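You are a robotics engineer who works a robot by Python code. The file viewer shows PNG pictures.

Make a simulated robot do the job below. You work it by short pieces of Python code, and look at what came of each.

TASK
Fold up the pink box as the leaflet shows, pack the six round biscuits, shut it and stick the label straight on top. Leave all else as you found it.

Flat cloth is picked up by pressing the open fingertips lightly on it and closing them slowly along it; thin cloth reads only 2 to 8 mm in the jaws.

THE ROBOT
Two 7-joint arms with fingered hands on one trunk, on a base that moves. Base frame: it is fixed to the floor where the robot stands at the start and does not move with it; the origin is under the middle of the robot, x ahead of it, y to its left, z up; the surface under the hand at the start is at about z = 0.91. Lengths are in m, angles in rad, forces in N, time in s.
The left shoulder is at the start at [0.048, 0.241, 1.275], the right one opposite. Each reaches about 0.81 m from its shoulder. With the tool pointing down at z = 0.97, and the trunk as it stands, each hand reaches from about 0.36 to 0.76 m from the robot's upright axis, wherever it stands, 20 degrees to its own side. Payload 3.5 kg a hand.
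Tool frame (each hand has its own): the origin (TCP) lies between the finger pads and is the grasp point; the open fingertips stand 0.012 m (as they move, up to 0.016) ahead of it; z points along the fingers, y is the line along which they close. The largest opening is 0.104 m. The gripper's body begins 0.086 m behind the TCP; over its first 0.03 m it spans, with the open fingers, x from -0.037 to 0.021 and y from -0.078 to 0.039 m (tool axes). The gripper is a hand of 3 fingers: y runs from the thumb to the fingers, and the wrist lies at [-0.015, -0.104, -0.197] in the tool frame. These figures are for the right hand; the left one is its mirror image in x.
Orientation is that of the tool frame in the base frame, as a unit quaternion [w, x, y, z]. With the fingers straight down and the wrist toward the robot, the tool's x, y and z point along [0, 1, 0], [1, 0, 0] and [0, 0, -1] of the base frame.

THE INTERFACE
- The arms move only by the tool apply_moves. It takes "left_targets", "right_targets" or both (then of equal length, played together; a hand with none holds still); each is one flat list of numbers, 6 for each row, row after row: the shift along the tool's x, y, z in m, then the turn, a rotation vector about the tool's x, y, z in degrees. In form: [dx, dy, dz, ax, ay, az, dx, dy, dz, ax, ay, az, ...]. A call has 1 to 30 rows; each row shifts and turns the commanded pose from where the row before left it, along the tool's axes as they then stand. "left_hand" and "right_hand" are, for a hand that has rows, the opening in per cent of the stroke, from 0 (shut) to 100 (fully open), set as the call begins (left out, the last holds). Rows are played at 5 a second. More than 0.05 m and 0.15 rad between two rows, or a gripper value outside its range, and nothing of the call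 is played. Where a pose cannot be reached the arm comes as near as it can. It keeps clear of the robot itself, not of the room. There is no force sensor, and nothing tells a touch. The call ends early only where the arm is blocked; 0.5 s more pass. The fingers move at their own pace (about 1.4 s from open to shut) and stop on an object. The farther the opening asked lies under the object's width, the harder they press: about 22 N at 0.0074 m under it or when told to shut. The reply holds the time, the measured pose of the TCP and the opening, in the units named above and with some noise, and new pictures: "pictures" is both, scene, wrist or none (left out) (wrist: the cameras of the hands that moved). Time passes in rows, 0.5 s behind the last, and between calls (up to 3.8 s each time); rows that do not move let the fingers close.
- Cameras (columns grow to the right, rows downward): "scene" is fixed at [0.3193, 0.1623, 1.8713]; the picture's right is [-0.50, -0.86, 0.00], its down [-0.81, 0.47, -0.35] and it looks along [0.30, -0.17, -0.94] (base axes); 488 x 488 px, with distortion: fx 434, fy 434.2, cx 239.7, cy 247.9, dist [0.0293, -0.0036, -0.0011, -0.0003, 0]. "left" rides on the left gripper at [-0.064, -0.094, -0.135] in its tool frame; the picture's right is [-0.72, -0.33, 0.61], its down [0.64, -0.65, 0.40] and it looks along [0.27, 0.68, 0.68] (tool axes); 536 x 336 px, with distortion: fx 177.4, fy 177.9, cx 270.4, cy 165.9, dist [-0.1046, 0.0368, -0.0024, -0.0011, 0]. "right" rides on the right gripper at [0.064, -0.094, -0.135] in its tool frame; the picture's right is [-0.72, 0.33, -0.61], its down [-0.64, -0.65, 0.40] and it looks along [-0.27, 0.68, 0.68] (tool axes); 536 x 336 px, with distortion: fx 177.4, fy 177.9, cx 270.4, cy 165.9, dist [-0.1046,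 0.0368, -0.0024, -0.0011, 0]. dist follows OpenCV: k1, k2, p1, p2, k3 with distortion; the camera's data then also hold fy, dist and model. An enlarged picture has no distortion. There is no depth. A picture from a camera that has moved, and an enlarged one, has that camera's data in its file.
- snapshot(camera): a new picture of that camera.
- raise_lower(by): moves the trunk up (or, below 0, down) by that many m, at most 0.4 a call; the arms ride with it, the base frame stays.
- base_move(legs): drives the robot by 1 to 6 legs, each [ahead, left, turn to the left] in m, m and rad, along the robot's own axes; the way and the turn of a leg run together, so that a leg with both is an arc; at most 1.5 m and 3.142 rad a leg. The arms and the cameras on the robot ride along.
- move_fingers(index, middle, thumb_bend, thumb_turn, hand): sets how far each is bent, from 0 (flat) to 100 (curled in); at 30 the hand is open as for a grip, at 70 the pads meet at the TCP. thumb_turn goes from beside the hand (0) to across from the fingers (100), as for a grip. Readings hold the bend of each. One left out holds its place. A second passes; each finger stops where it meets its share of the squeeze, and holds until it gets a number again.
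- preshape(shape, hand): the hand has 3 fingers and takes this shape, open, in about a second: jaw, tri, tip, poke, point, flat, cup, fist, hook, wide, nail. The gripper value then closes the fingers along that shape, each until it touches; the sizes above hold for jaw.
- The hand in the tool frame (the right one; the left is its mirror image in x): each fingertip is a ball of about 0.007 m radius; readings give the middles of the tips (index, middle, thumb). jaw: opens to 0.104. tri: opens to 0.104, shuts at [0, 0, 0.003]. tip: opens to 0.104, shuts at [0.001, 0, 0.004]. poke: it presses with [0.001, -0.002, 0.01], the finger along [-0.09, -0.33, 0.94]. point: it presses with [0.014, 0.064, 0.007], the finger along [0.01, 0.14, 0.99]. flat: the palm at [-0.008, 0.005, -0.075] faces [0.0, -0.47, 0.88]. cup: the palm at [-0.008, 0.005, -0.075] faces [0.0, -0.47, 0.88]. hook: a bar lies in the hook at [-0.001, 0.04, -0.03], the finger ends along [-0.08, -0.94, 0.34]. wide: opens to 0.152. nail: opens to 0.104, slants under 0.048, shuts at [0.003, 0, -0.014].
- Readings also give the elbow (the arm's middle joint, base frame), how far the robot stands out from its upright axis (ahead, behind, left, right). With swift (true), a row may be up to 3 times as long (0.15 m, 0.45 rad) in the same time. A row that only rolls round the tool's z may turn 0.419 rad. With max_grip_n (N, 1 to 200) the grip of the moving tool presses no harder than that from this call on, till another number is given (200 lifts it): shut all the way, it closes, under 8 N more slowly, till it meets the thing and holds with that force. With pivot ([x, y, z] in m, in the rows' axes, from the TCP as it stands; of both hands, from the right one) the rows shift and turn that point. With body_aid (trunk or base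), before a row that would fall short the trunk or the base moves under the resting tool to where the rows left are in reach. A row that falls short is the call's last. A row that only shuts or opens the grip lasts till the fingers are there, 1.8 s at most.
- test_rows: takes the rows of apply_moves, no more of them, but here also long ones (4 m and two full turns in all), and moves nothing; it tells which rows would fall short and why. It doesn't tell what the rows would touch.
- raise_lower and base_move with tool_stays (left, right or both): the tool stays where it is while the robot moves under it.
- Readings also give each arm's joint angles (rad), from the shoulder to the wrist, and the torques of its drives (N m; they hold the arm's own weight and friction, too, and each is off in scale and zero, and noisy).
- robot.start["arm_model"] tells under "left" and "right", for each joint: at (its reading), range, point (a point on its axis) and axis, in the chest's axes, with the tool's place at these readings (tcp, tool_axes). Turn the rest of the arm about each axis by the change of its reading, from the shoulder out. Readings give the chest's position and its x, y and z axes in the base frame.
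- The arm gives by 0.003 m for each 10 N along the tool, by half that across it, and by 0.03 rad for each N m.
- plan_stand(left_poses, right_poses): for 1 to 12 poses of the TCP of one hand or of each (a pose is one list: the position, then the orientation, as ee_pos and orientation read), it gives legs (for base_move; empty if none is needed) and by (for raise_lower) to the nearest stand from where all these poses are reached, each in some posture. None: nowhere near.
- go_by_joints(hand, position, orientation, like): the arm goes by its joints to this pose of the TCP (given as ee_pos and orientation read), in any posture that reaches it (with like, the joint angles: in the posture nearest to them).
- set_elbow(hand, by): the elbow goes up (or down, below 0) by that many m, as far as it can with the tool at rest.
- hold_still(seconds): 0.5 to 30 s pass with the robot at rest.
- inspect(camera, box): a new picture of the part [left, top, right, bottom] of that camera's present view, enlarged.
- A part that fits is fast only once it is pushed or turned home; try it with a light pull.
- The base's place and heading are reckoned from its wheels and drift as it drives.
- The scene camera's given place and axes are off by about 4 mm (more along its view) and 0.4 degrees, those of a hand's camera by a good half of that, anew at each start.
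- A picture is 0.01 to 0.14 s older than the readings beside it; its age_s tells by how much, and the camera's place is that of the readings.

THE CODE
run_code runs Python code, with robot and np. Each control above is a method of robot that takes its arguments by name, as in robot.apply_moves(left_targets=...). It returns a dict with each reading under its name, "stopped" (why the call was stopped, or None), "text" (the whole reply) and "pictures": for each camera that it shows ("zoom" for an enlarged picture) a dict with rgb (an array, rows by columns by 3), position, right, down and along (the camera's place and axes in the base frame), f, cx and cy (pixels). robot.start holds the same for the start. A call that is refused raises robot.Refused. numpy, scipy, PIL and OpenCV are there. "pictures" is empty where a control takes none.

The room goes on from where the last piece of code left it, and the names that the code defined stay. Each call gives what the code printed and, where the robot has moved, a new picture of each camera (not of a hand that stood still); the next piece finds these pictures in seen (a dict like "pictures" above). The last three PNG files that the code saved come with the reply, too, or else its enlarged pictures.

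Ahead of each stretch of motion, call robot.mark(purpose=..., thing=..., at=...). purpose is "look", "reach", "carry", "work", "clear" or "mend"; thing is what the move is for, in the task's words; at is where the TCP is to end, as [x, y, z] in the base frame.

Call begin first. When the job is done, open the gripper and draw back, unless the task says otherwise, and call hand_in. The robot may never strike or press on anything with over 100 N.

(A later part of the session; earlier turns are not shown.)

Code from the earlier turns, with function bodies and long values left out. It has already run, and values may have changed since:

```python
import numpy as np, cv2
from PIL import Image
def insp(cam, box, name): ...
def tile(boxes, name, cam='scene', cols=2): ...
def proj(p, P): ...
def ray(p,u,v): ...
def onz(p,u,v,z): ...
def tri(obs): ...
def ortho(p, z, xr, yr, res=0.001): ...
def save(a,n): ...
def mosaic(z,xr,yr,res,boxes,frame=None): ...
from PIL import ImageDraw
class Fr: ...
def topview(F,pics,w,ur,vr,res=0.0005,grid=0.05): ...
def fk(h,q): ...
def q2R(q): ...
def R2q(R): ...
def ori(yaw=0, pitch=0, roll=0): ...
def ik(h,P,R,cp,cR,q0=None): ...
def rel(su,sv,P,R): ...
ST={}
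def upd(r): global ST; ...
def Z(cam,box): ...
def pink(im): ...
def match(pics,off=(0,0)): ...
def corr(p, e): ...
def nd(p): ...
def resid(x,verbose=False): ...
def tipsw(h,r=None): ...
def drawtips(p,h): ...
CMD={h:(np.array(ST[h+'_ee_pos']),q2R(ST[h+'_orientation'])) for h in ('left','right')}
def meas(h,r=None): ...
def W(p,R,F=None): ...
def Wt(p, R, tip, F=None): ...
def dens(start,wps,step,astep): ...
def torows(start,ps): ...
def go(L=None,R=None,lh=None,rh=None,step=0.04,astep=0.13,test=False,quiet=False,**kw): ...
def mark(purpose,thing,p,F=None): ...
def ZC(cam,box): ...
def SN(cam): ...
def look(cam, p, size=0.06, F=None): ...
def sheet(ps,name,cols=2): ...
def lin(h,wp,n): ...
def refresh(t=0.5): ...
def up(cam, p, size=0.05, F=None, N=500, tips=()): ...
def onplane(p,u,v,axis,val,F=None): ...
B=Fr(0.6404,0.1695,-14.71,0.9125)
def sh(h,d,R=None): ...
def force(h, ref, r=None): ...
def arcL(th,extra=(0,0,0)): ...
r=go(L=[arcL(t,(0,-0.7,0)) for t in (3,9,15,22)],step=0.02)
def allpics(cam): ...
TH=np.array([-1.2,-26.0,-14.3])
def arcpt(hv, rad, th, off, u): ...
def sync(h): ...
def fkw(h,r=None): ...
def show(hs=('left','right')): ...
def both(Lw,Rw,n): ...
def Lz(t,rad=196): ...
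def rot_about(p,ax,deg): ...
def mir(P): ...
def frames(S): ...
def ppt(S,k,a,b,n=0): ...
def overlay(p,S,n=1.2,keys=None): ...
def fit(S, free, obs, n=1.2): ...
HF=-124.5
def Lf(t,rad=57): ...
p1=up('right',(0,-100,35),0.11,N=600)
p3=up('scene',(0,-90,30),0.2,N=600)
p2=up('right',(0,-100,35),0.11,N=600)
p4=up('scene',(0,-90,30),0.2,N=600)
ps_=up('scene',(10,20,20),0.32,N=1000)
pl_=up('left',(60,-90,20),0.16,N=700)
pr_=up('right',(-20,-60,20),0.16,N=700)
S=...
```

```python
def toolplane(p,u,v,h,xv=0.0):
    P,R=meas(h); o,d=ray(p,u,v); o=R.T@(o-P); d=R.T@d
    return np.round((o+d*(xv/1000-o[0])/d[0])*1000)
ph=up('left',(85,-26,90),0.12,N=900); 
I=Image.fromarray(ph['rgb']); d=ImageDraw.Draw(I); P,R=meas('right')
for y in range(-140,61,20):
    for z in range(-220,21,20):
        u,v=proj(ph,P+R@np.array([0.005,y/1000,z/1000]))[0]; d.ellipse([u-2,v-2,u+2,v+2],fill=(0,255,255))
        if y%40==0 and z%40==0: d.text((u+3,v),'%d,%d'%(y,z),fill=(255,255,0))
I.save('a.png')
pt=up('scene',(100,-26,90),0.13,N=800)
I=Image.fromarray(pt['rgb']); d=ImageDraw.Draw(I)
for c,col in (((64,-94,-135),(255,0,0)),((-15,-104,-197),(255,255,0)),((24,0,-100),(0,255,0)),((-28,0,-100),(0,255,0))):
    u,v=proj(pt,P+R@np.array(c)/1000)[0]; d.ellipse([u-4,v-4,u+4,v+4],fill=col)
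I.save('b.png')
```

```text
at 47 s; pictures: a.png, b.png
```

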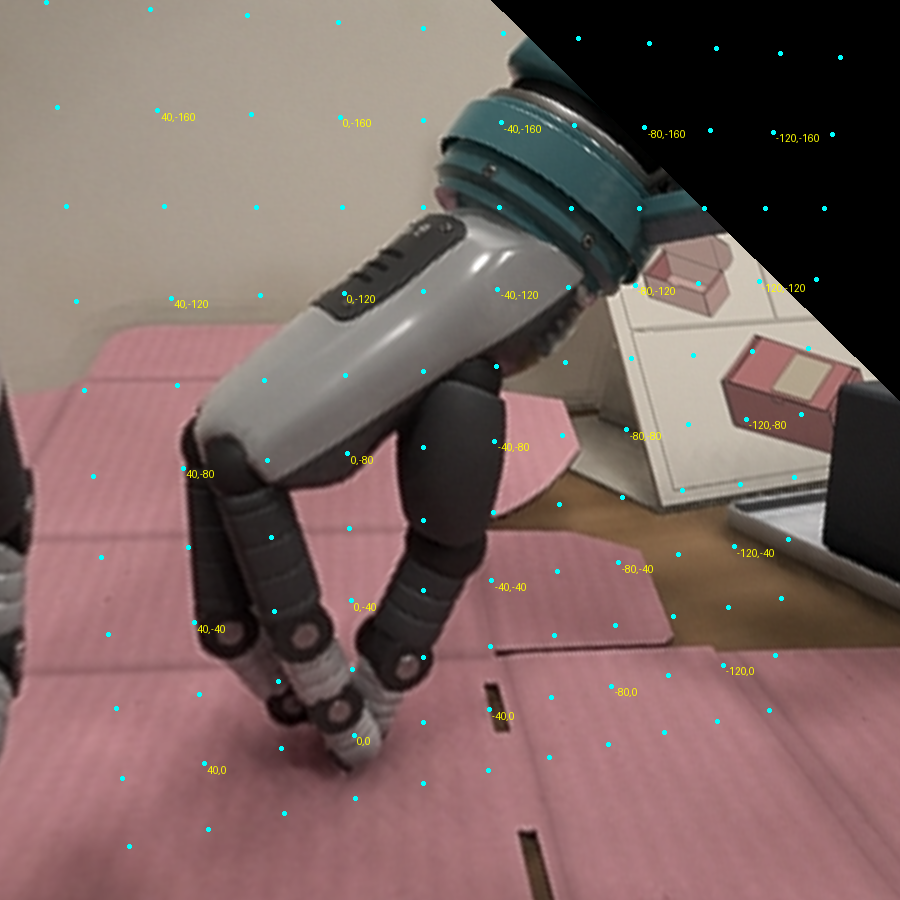

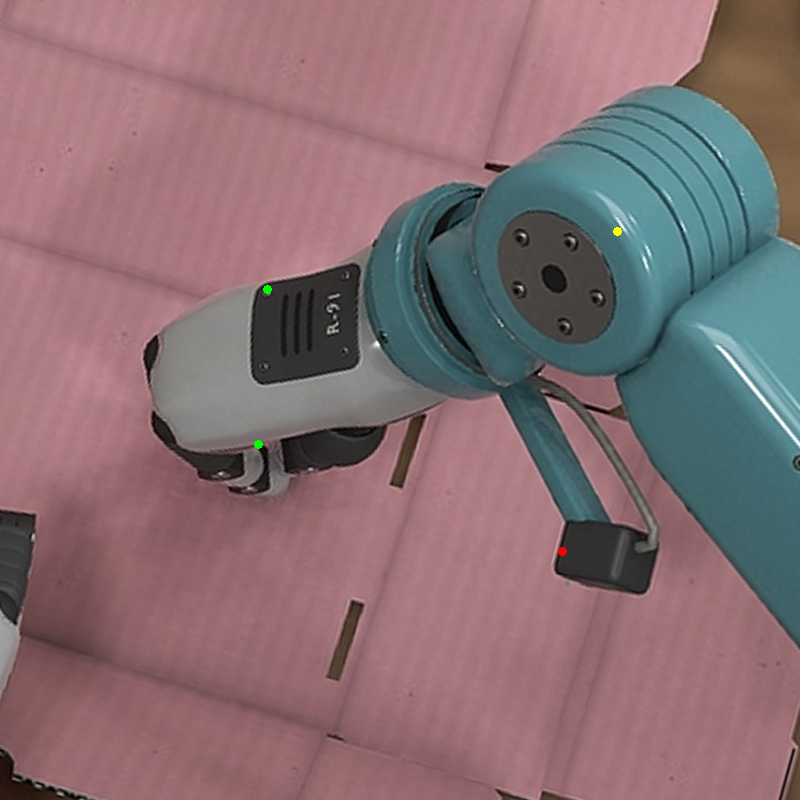

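```python
def BF(S): 
    o=B.w([S['u']/1000,S['v']/1000,0]); return Fr(o[0],o[1],B.deg+S.get('yaw',0),B.o[2])
X=BF(S)
mark('reach','pink box base panel',(-20,-40,12),X)
RLh=ori(0,35)
Lw=[W((-20,-62,75),ori(0,25),X),W((-20,-42,40),RLh,X),W((-20,-40,20),RLh,X)+(0.01,),W((-20,-40,8),RLh,X)+(0.004,)]
go(L=[sh('left',(0,0,40))]+Lw,test=True)
def hookpt(b,lam,u=128):
    a=np.radians(b); ps=np.radians(b+lam); e=np.array([69.5,0])+72.5*np.array([np.cos(a),np.sin(a)])+117*np.array([np.cos(ps),np.sin(ps)])
    d=max(ps,np.radians(70)); c=e-27*np.array([np.cos(d),np.sin(d)])+9*np.array([np.sin(d),-np.cos(d)])
    return np.array([u,c[0],c[1]])
FI=np.array([0,58.5,3.5]); RRk=ori(0,-10)
for b,l in [(20,-5),(30,3),(45,13),(62,22),(80,22),(100,22),(127,22)]: print(b,hookpt(b,l))
Rw=[sh('right',(0,0,40)),Wt((128,200,110),ori(30,-5),FI,X),Wt(hookpt(20,-5)+[0,16,45],RRk,FI,X),Wt(hookpt(20,-5)+[0,14,0],RRk,FI,X)]
go(R=Rw,test=True)
```

```text
11 rows: every row is in reach
left fingertips at the last pose, as now bent (base frame): [[0.607, 0.204, 0.947], [0.575, 0.236, 0.957], [0.571, 0.226, 0.919]]
20 [128.     249.8637  26.6284]
30 [128.     229.634   71.5229]
45 [128.     181.9885 122.037 ]
62 [128.     121.8949 152.5799]
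80 [128.      72.1808 161.3031]
100 [128.      16.8502 152.4922]
127 [128.     -46.6413 111.969 ]
19 rows: every row is in reach
right fingertips at the last pose, as now bent (base frame): [[0.73, -0.039, 0.948], [0.722, -0.052, 0.949], [0.724, -0.044, 0.951]]
at 47 s; pictures: scene
```

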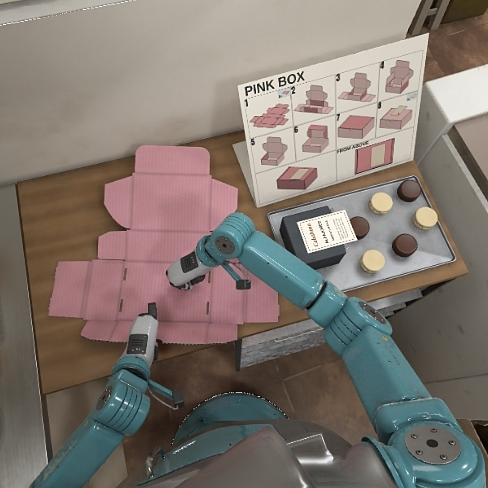

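```python
upd(robot.preshape(shape='jaw',hand='left'))
go(L=[sh('left',(0,-3,42))+(0.025,),W((-20,-70,88),ori(0,22),X)+(0.012,),W((-20,-55,72),ori(0,30),X)+(0.008,)],lh=0)
print(ST['left_grip_width'])
refL=ST
go(L=[W((-20,-42,40),RLh,X)+(0.012,),W((-20,-40,20),RLh,X)+(0.008,),W((-20,-40,8),RLh,X)+(0.004,)])
print(force('left',refL))
sheet([up('right',(-30,-90,40),0.11,N=600),overlay(up('scene',(10,20,20),0.3,N=600),S)],'a.png')
```

```text
left cmd [-34.9 -67.5  72. ] tcp [-35.4 -67.4  71.7] fk [-35.4 -67.3  73. ] rot [-0.   0.1 -0.2] w 0.0447 [32.0, 67.0, 53.0, 100.0] 
   tips [[-14.1, -20.9, 96.0], [-42.4, -53.1, 73.6], [-41.6, -85.5, 56.9]] 
   q [0.07, 0.497, -0.791, 2.227, -0.4, -0.939, 0.813] elb [-326. -409.  141.]
0.0447
left cmd [-30.4 -53.2   8. ] tcp [-29.1 -54.8   9.4] fk [-30.9 -54.1  10.3] rot [ 0.4 -0.2 -0.2] w 0.0208 [42.0, 72.0, 78.0, 100.0] 
   tips [[-14.0, -22.7, 25.3], [-39.3, -50.6, 7.7], [-23.6, -47.0, 24.0]] 
   q [-0.03, 0.41, -0.738, 1.957, -0.7, -0.611, 1.014] elb [-301. -435.  129.]
[2.7 6.5 2.9]
at 58 s; pictures: scene, left, a.png
```

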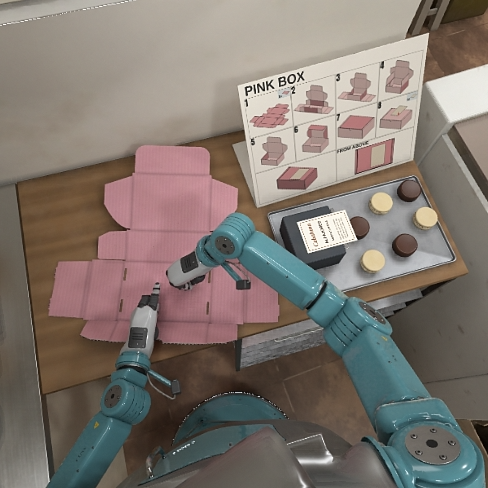

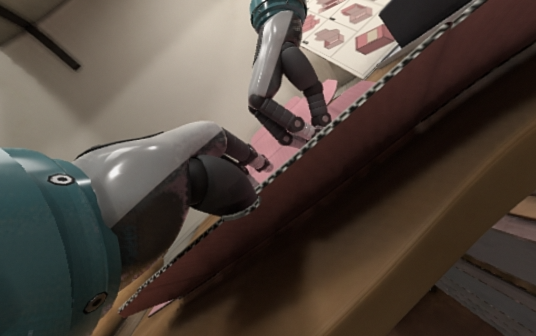

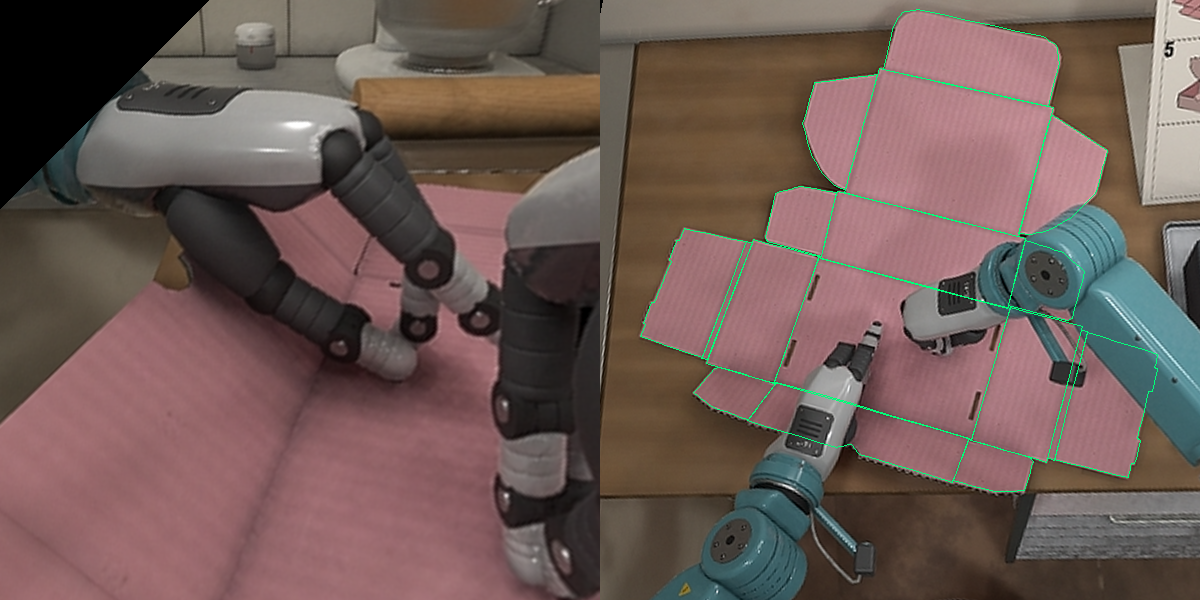

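```python
refresh(1.5); show(); print(ST['left_fingertips'],force('left',refL))
sheet([up('right',(-30,-70,30),0.07,N=700,tips=['left'])],'a.png',cols=1)
```

```text
left cmd [-30.4 -53.2   8. ] tcp [-30.7 -54.3  10.4] fk [-30.4 -54.9  10.2] rot [ 0.3 -0.  -0.1] w 0.0216 [36.0, 72.0, 75.0, 100.0] 
   tips [[-13.4, -15.3, 32.3], [-40.9, -50.1, 8.7], [-28.6, -52.7, 12.0]] 
   q [-0.03, 0.41, -0.74, 1.958, -0.7, -0.613, 1.012] elb [-301. -435.  129.]
right cmd [ 58. -25.   9.] tcp [ 55.6 -24.2  12.8] fk [ 56.  -24.4  12. ] rot [ 0.2  0.4 -0.2] w 0.0 [71.0, 71.0, 72.0, 100.0] 
   tips [[54.3, -28.9, 9.6], [54.6, -14.2, 9.8], [58.0, -21.7, 11.6]] 
   q [0.709, 0.215, -0.778, 1.372, 1.079, -1.295, -0.878] elb [ 330. -238.  188.]
[[-0.0048, 0.0473, 0.0066], [0.011, -0.0002, 0.0019], [-0.0016, 0.0027, -0.0001]] [2.5 5.7 2.1]
at 63 s; pictures: scene, a.png
```

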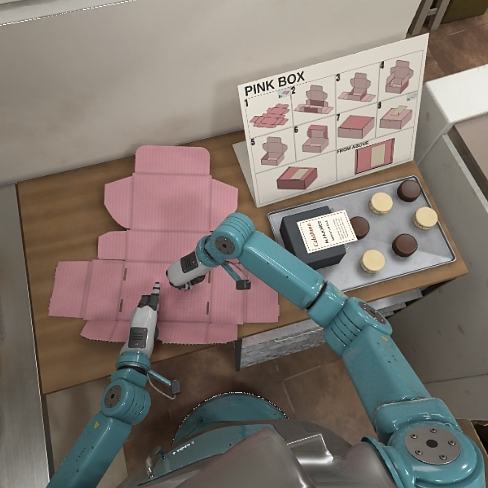

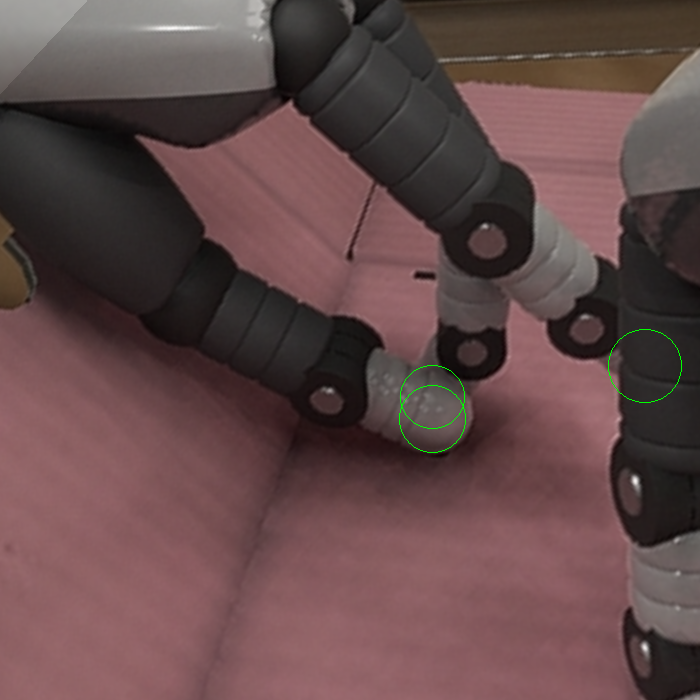

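```python
LOG=[]
def upd(r):
    global ST
    ST=r; LOG.append({k:v for k,v in r.items() if k not in('pictures','text')}); return r
ref=ST
upd(robot.move_fingers(index=71,hand='left')); print(ST['left_bend'],ST['left_fingertips'])
go(L=[sh('left',(0,0,-4))],step=0.003); print(force('left',ref),ST['left_fingertips'])
sheet([up('right',(-30,-70,30),0.07,N=700,tips=['left'])],'a.png',cols=1)
```

```text
[58.0, 72.0, 72.0, 100.0] [[-0.0057, 0.0145, 0.0064], [0.011, -0.0002, 0.0019], [-0.0016, 0.0027, -0.0001]]
left cmd [-30.4 -53.2   4. ] tcp [-30.6 -54.1  10. ] fk [-31.  -52.9  10.5] rot [ 0.5 -0.1  0.1] w 0.0001 [59.0, 72.0, 72.0, 100.0] 
   tips [[-19.7, -40.6, 12.9], [-40.8, -50.0, 8.4], [-27.8, -53.1, 10.6]] 
   q [-0.033, 0.405, -0.735, 1.951, -0.714, -0.604, 1.018] elb [-299. -436.  127.]
[0.5 2.2 4.5] [[-0.0063, 0.0148, 0.007], [0.011, -0.0002, 0.0019], [-0.0023, 0.0018, 0.0006]]
at 67 s; pictures: scene, left, a.png
```

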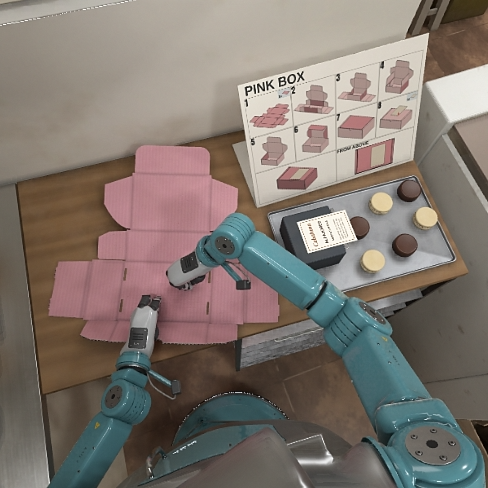

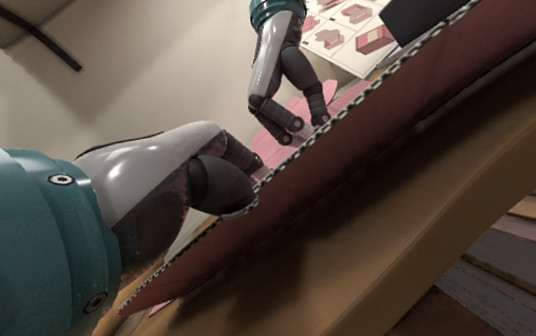

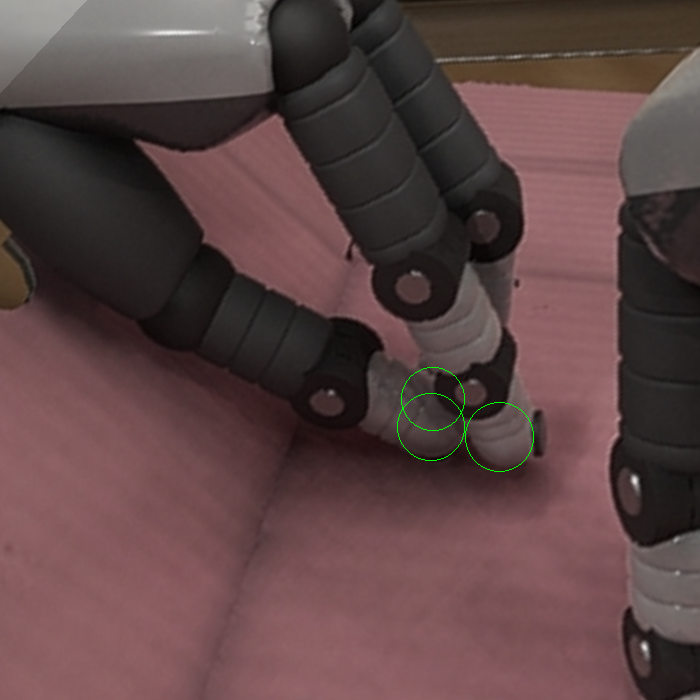

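```python
mark('reach','pink box lid',X.db([0,0,0])+hookpt(20,-5)+[0,-45,0],X)
go(L=[sh('left',(0,0,-4))],R=[sh('right',(6,0,40))+(0.025,),Wt((128,200,115),ori(30,-5),FI,X),Wt(hookpt(20,-5)+[0,18,50],RRk,FI,X),Wt(hookpt(20,-5)+[0,14,0],RRk,FI,X)+(0.02,)],rh=100)
print(force('left',ref))
p1=up('right',(120,230,40),0.1,F=X,N=600,tips=['right']); p2=up('scene',(10,20,20),0.3,N=700)
sheet([overlay(p1,S),overlay(p2,S)],'a.png')
```

```text
left cmd [-30.4 -53.2   0. ] tcp [-29.9 -54.2   9.9] fk [-30.6 -53.8   9.4] rot [ 0.9 -0.1 -0.2] w 0.0 [66.0, 72.0, 72.0, 100.0] 
   tips [[-20.6, -45.2, 11.3], [-40.1, -49.9, 8.3], [-28.4, -53.2, 10.4]] 
   q [-0.04, 0.4, -0.728, 1.941, -0.73, -0.588, 1.026] elb [-299. -439.  128.]
right cmd [184.6 138.1  40.2] tcp [185.4 137.1  38.9] fk [184.5 137.4  39.5] rot [-0.   0.2 -0.3] w 0.0992 [29.0, 30.0, 34.0, 97.0] 
   tips [[196.8, 194.1, 26.6], [213.5, 188.5, 25.5], [167.5, 82.1, 47.1]] 
   q [0.93, 0.059, -0.595, 0.953, 0.171, -1.358, 0.756] elb [ 284. -191.  243.]
[ 1.3  2.2 10.2]
at 72 s; pictures: scene, right, a.png
```

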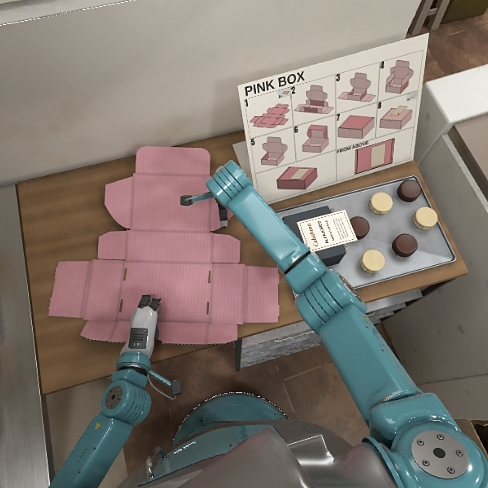

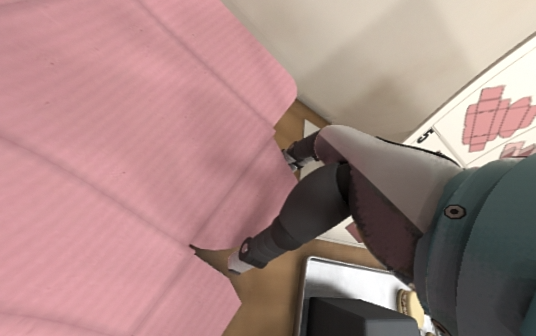

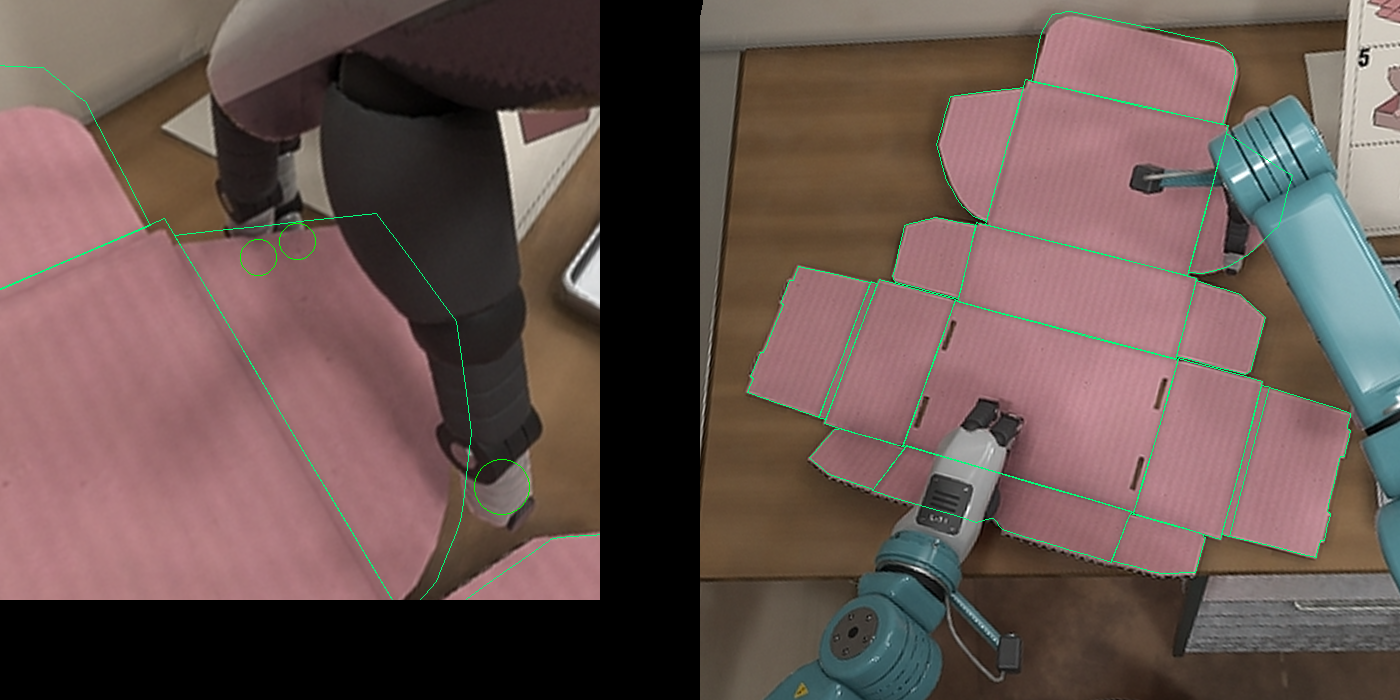

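```python
mark('work','pink box back wall',(128,30,165),X)
def Rk(b,l): return Wt(hookpt(b,l),RRk,FI,X)
go(R=[Wt(hookpt(19,-3)+[0,-3,-3],RRk,FI,X)+(0.01,)]+[Rk(b,l)+(0.025,) for b,l in [(25,0),(32,4),(40,9),(50,15),(62,20),(72,22)]])
p2=up('scene',(10,0,80),0.3,N=700); p1=up('left',(60,70,110),0.2,F=X,N=700)
S.update(b=72,lid=22,tuck=0,lr=10,f=36)
sheet([overlay(p1,S),overlay(p2,S)],'a.png')
```

```text
right cmd [134.  -23.4 173. ] tcp [134.4 -21.2 175.2] fk [133.6 -23.  174.4] rot [ 0.1 -0.1 -0.1] w 0.0955 [36.0, 30.0, 34.0, 97.0] 
   tips [[143.1, 27.7, 162.9], [162.4, 30.4, 162.0], [116.0, -78.0, 183.8]] 
   q [1.049, 0.351, -0.991, 1.922, 0.613, -2.011, 1.367] elb [ 364. -183.  270.]
at 80 s; pictures: scene, right, a.png
```

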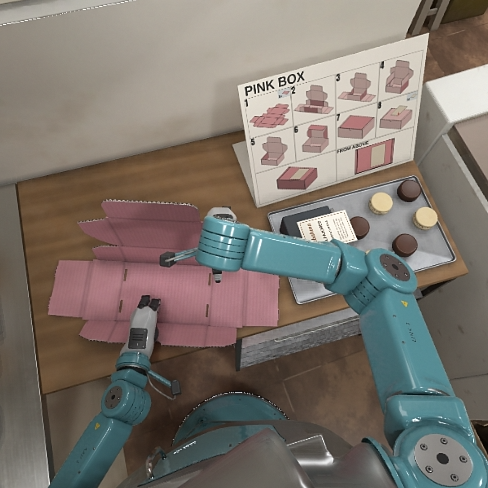

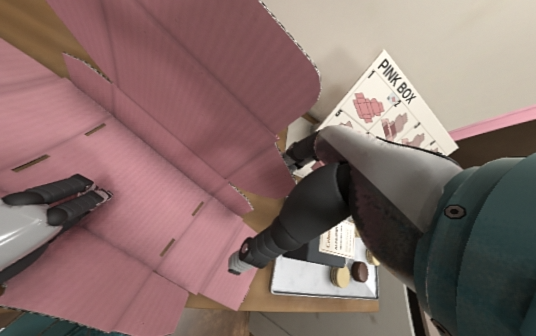

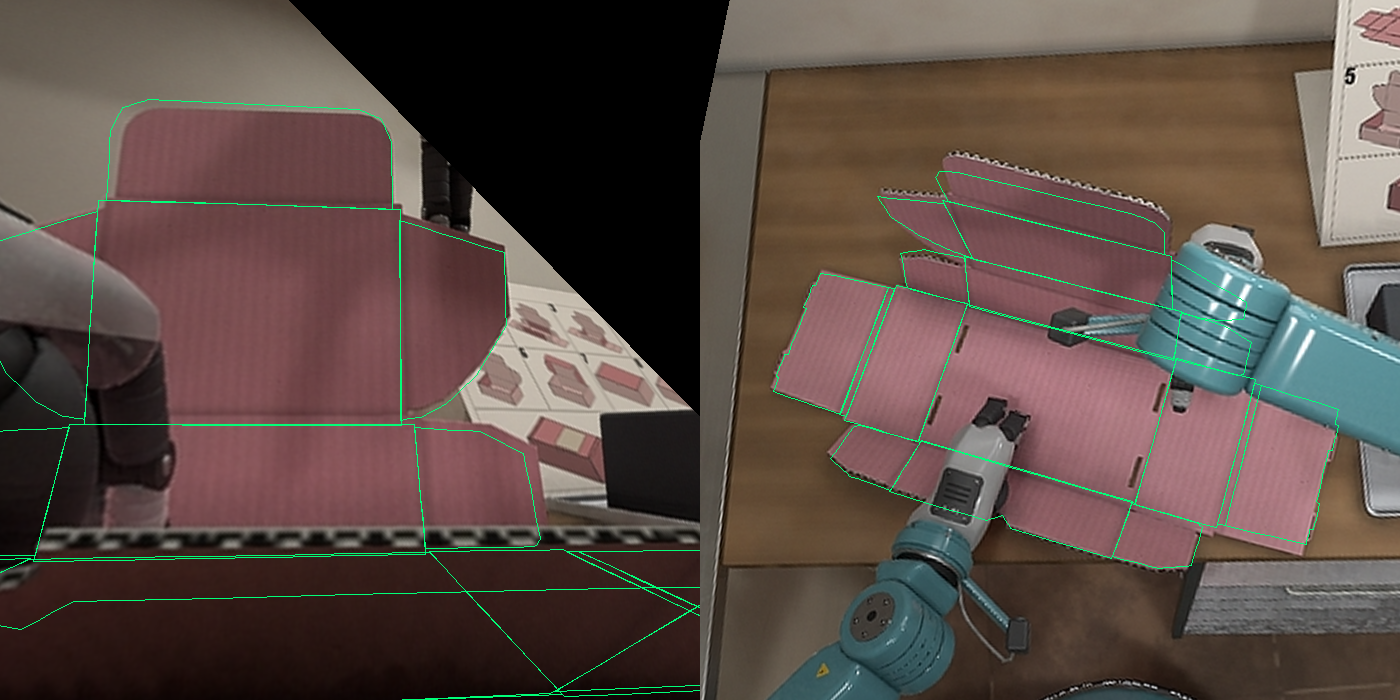

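```python
def Rk(b,l,pt): return Wt(hookpt(b,l),ori(0,pt),FI,X)
Rw=[Rk(b,l,pt)+(0.025,) for b,l,pt in [(85,13,-5),(96,13,0),(108,13,4),(120,13,7),(133,13,8)]]
go(R=Rw,test=True)
go(R=Rw)
p2=up('scene',(10,-20,80),0.25,N=700); p1=up('left',(60,0,90),0.17,F=X,N=700); p3=up('right',(0,0,60),0.2,F=X,N=700)
S.update(b=133,lid=13,tuck=0,lr=10,f=36)
sheet([overlay(p1,S),overlay(p2,S)],'a.png')
```

```text
9 rows: right hand would fall short: row 8, 9 (row 8: the arm would meet the robot's body; short by 0.019 m and 0.017 rad; the last pose is in reach with the trunk moved by 0.15 m; with body_aid the robot looks for a place from which the rows are in reach)
right fingertips at the last pose, as now bent (base frame): [[0.506, 0.103, 1.02], [0.505, 0.084, 1.023], [0.412, 0.155, 1.008]]
right cmd [  90.5 -162.3  106.1] tcp [  96.5 -134.7  131.4] fk [  96.5 -135.7  131.2] rot [-0.9  0.4 -0.4] w 0.0954 [38.0, 30.0, 34.0, 97.0] 
   tips [[105.0, -87.0, 131.7], [125.1, -82.0, 135.5], [78.5, -190.2, 121.4]] 
   q [1.452, 0.227, -1.843, 2.297, 0.702, -2.016, 2.32] elb [ 323. -144.  358.]
at 88 s; pictures: scene, right, a.png
```

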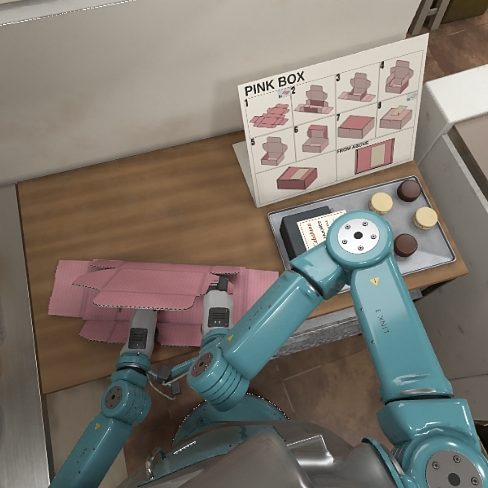

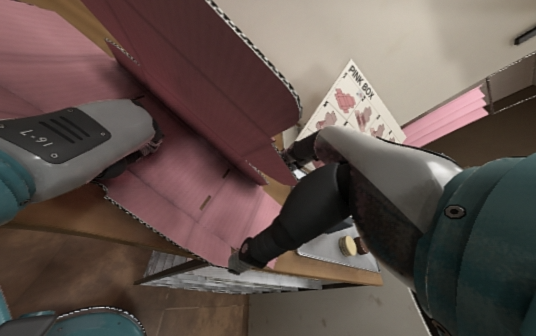

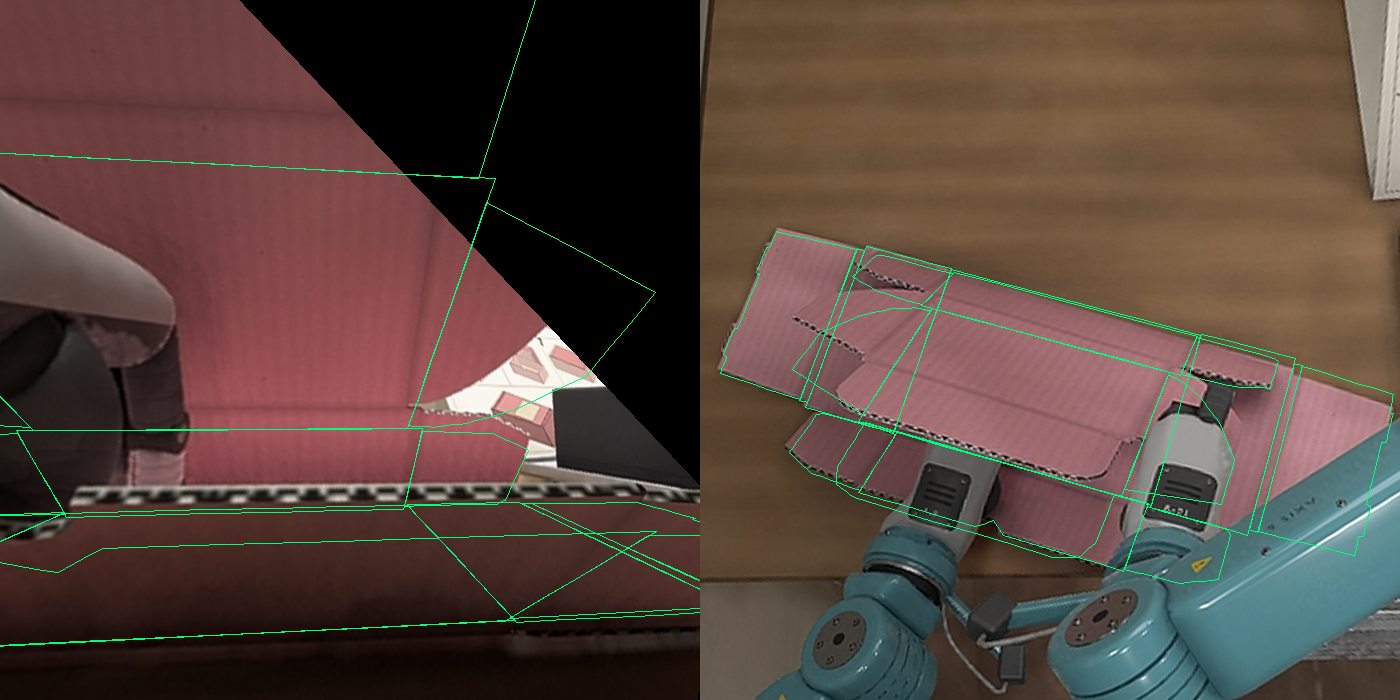

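```python
print(r['text'][:300] if 0 else ST['text'][:400])
_go=go
def go(L=None,R=None,force_=False,**kw):
    if kw.get('test'): return _go(L=L,R=R,**kw)
    import io,contextlib
    buf=io.StringIO()
    with contextlib.redirect_stdout(buf): t=_go(L=L,R=R,**{**kw,'test':True})
    if 'every row is in reach' not in t['text'] and not force_:
        print('NOT RUN:',buf.getvalue()); raise RuntimeError('out of reach')
    r=_go(L=L,R=R,**kw)
    for h,a in (('left',L),('right',R)):
        if a is not None and np.linalg.norm(meas(h)[0]-CMD[h][0])>0.016: print('!! far from command',h,r['text'][:300])
    return r
CMD['right']=meas('right')
print(X.b(tipsw('right'))*1000)
def Rk(b,l,pt,yw): return Wt(hookpt(b,l,126),ori(yw,pt),FI,X)
Rw=[Rk(121,13,8,12),Rk(127,13,9,24),Rk(134,13,10,34)]
go(R=Rw,test=True)
```

```text
clock: 83.9
left_ee_pos: [0.5967, 0.213, 0.9216]
left_orientation: [0.268, 0.833, 0.46, 0.151]
left_grip_width: 0.0
left_shape: fingers
left_bend: [66.0, 73.0, 72.0, 100.0]
left_fingertips: [[-0.0062, 0.0101, 0.0055], [0.0105, -0.0013, 0.0013], [-0.0012, 0.0014, 0.0004]]
left_joint angles: [-0.04, 0.4, -0.73, 1.943, -0.728, -0.592, 1.023]
left_joint torques: [-1.44, 1.33, -0.69, -2.11, 1.37, -0.96
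[[ 119.4166  -31.7768  131.6514]
 [ 137.0964  -20.9842  135.4782]
 [ 124.9788 -138.1651  121.4354]]
6 rows: right hand would fall short: row 1, 2, 3, 4, 5, 6 (row 1: the arm would meet the robot's body; short by 0.006 m and 0.105 rad; the last pose is in reach with the trunk moved by 0.05 m; with body_aid the robot looks for a place from which the rows are in reach)
right fingertips at the last pose, as now bent (base frame): [[0.51, 0.1, 1.023], [0.51, 0.083, 1.02], [0.392, 0.089, 1.002]]
at 88 s; pictures: scene
```

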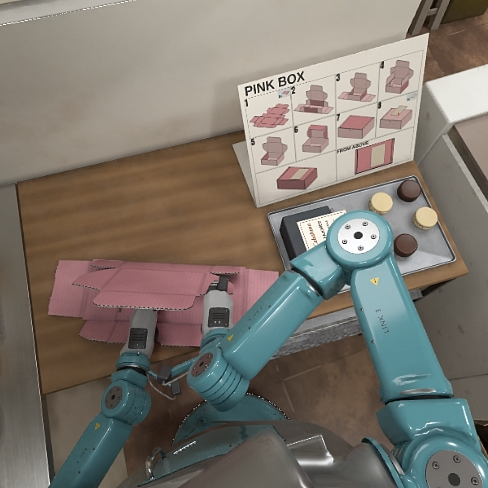

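```python
Rw=[sh('right',(0,1,-15))+(0.015,),sh('right',(0,1,-41))+(0.013,)]
go(R=Rw)
p2=up('scene',(10,-20,80),0.25,N=700); p1=up('left',(60,20,60),0.12,F=X,N=700); p3=up('right',(20,0,50),0.13,F=X,N=700)
sheet([overlay(p1,S),overlay(p2,S)],'a.png')
```

```text
right cmd [  96.5 -133.7   90.4] tcp [  97.8 -134.9   89. ] fk [  96.9 -133.    90.2] rot [ 0.1 -0.1 -0. ] w 0.099 [29.0, 30.0, 33.0, 97.0] 
   tips [[108.7, -75.8, 93.4], [126.4, -82.2, 93.2], [79.8, -190.4, 78.9]] 
   q [1.447, 0.197, -1.986, 2.231, 0.641, -1.92, 2.393] elb [ 316. -141.  348.]
at 89 s; pictures: scene, right, a.png
```

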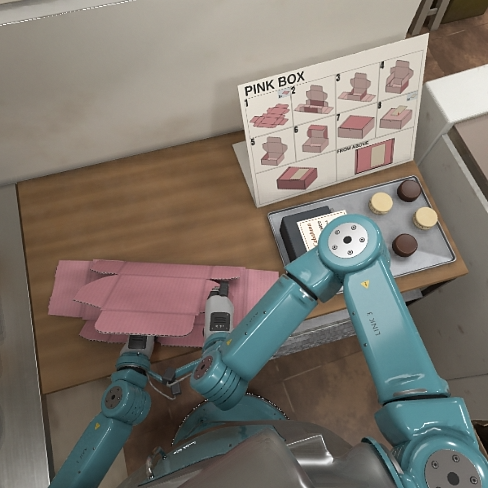

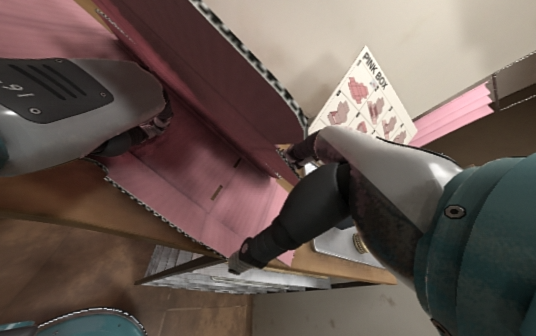

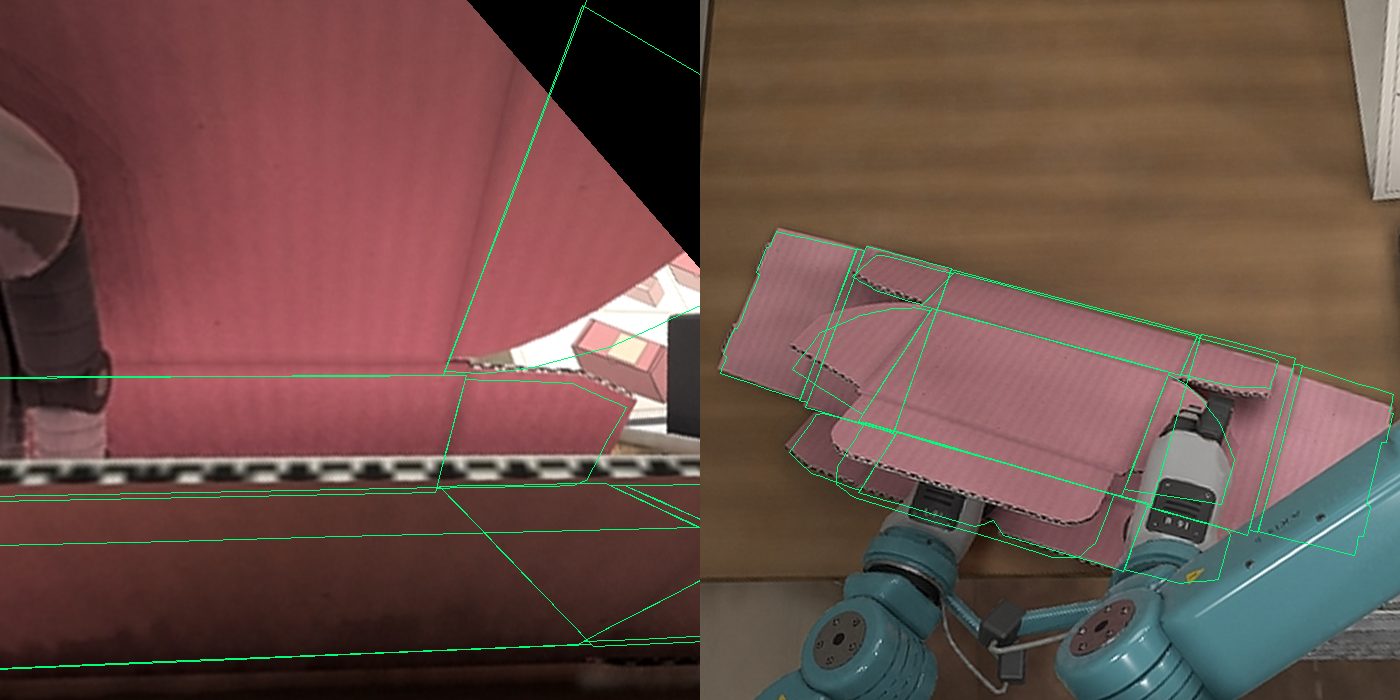

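```python
S2=fit(S,['b','lid','u','v','yaw'],[(p1,450,359,'lid',92.5,142),(p1,636,398,'br',165,124),(p1,517,64,'lid',92.5,265),(p2,791-700,347,'ll',-156,247),(p2,855-700,275,'bl',-165,124),(p2,1115-700,472,'lid',92.5,277),(p2,778-700,230,'l3',-254,63),(p2,720-700,373,'l3',-254,-63),(p2,1392-700,404,'r3',254,63)],n=0)
sheet([overlay(p3,S2)],'a.png',cols=1)
```

```text
rms mm 4.97 {'u': -0.4, 'v': -20.2, 'b': 129.0, 'yaw': -18.2, 'f': 36, 'lid': 14.5, 'tuck': 0, 'lr': 10}
at 89 s; pictures: a.png
```

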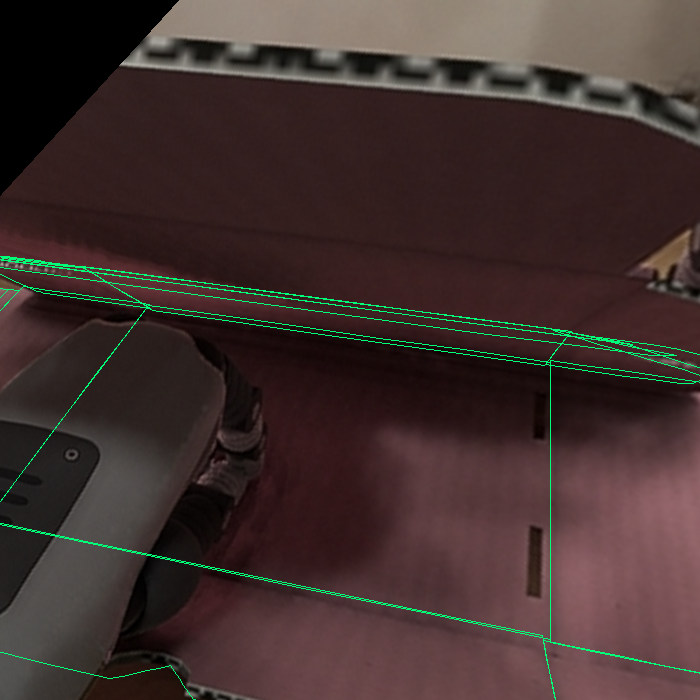

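```python
go(R=[sh('right',(0,0,-13))+(0.008,)])
p2=up('scene',(10,-20,80),0.25,N=700)
def Rk(b,l,pt): return Wt(hookpt(b,l,126),ori(0,pt),FI,X)
Rw=[sh('right',(0,2,54))+(0.025,),Rk(108,10,4),Rk(97,6,2),Rk(88,0,0),Rk(80,-3,0)]
go(R=Rw,step=0.03)
p3=up('scene',(10,0,80),0.25,N=700); p1=up('left',(40,70,110),0.2,F=X,N=700)
S=dict(S2,b=88,lid=0,lr=0)
sheet([overlay(p2,dict(S2,b=135,lid=6)),overlay(p3,S),overlay(p1,S)],'a.png')
```

```text
right cmd [  96.5 -133.7   77.4] tcp [  98.9 -135.1   77.5] fk [  96.7 -133.2   77.9] rot [-0.  -0.2  0.1] w 0.0962 [30.0, 30.0, 33.0, 97.0] 
   tips [[111.2, -76.8, 82.3], [127.5, -82.4, 81.7], [81.1, -190.6, 67.5]] 
   q [1.424, 0.195, -2.011, 2.21, 0.607, -1.902, 2.395] elb [ 314. -142.  343.]
right cmd [136.6  -8.5 160.6] tcp [136.1  -7.1 159.1] fk [136.4  -8.6 159.6] rot [-0.1 -0.2  0.1] w 0.0977 [31.0, 30.0, 33.0, 97.0] 
   tips [[147.4, 49.9, 156.5], [164.3, 45.9, 156.0], [118.4, -63.5, 156.3]] 
   q [1.733, 0.433, -1.878, 1.974, 0.939, -1.499, 1.93] elb [ 385. -154.  435.]
at 94 s; pictures: scene, right, a.png
```

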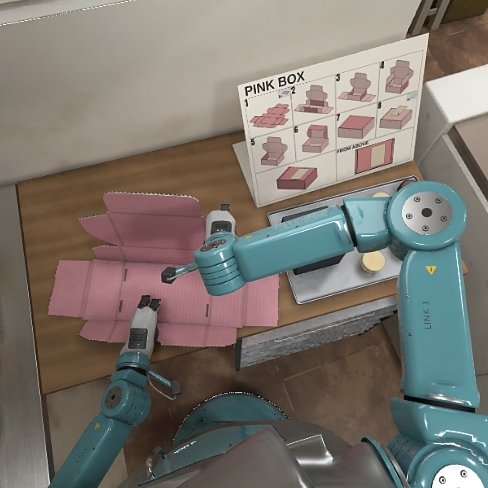

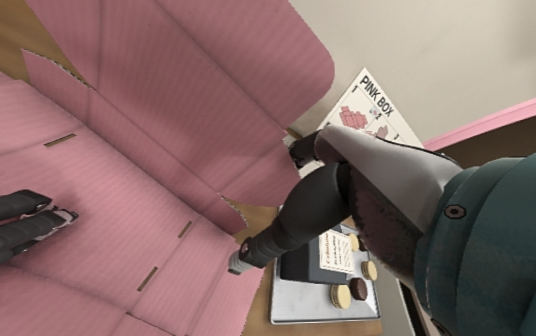

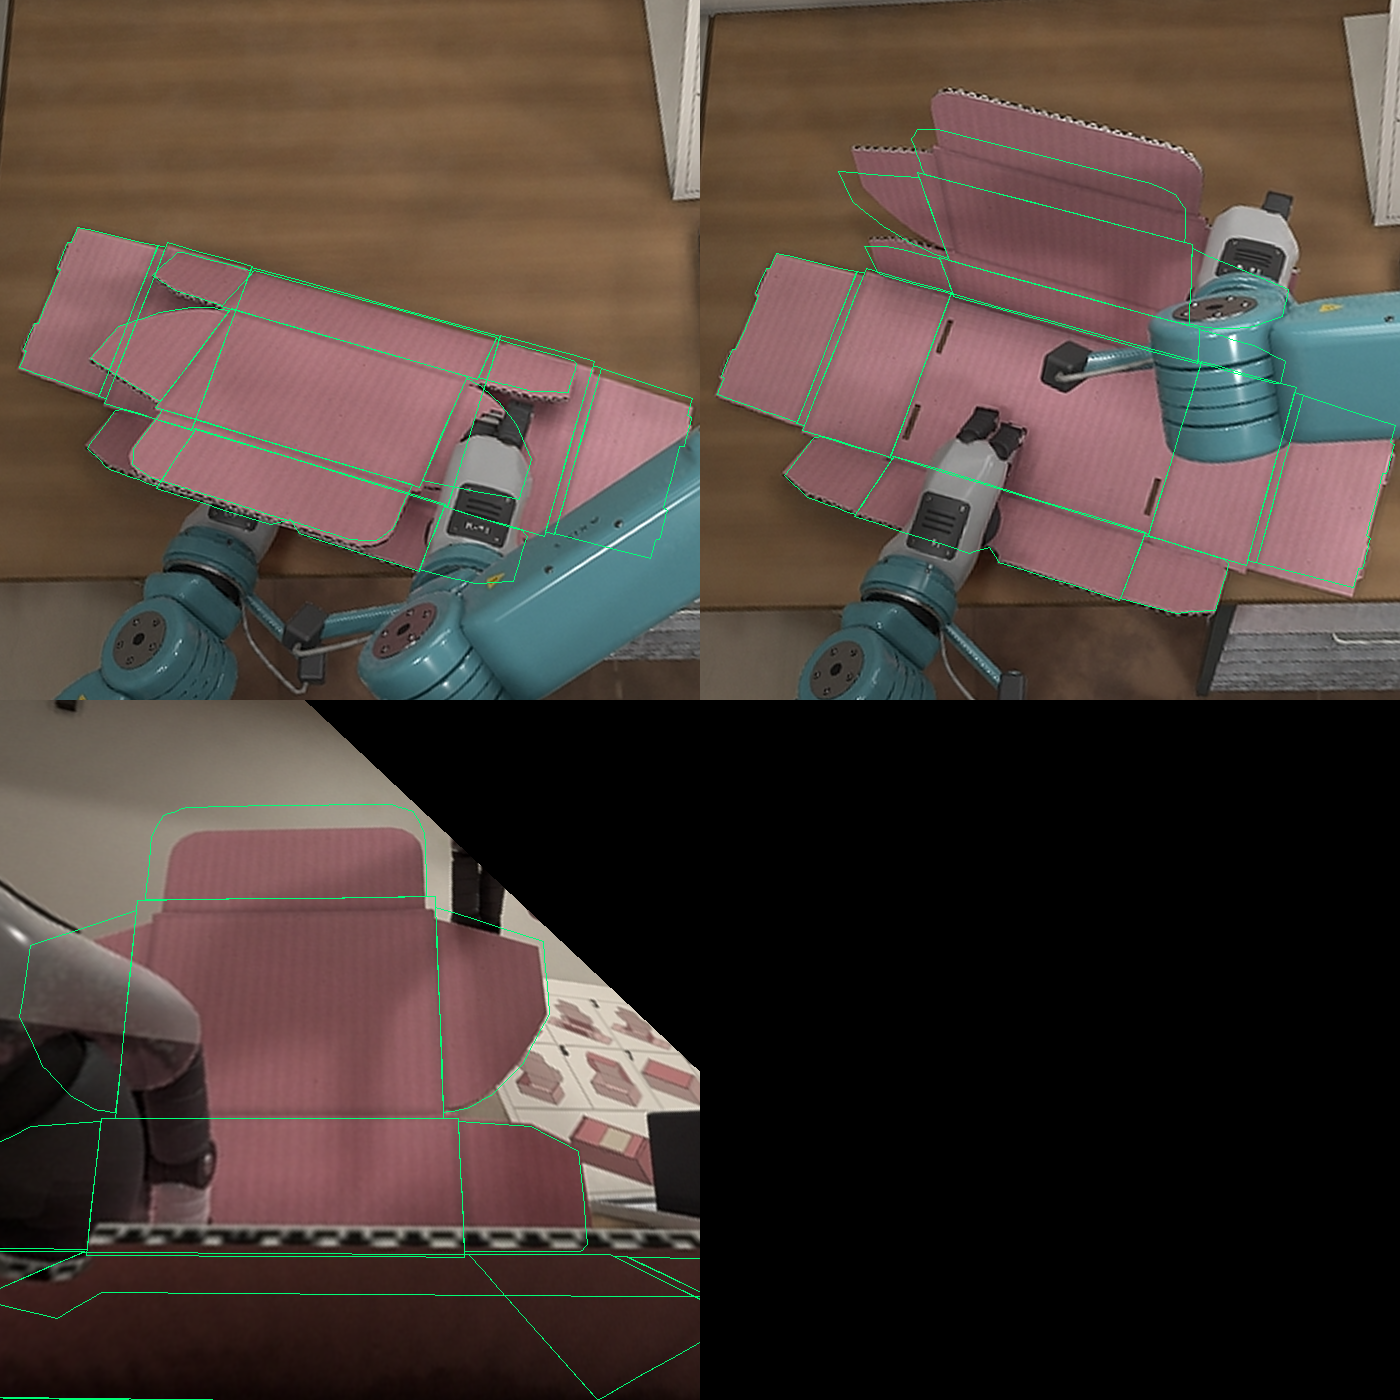

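```python
mark('clear','pink box lid',(130,75,158),X)
go(R=[sh('right',X.R.T@B.R@np.zeros(3)+B.db(X.dw([3,28,-3])))],step=0.015)
p3=up('scene',(10,20,80),0.22,N=800); p1=up('right',(0,70,110),0.2,F=X,N=800)
S=dict(S,b=78,lid=-2)
sheet([overlay(p3,S),overlay(p1,S)],'a.png')
```

```text
right cmd [147.8  17.3 157.6] tcp [147.6  18.2 157.4] fk [147.7  18.5 158.2] rot [-0.  -0.3  0.3] w 0.0977 [31.0, 30.0, 33.0, 97.0] 
   tips [[158.8, 75.2, 154.9], [175.7, 71.3, 154.5], [130.1, -38.3, 154.5]] 
   q [1.723, 0.454, -1.876, 1.887, 0.93, -1.438, 1.845] elb [ 388. -155.  430.]
at 99 s; pictures: scene, right, a.png
```

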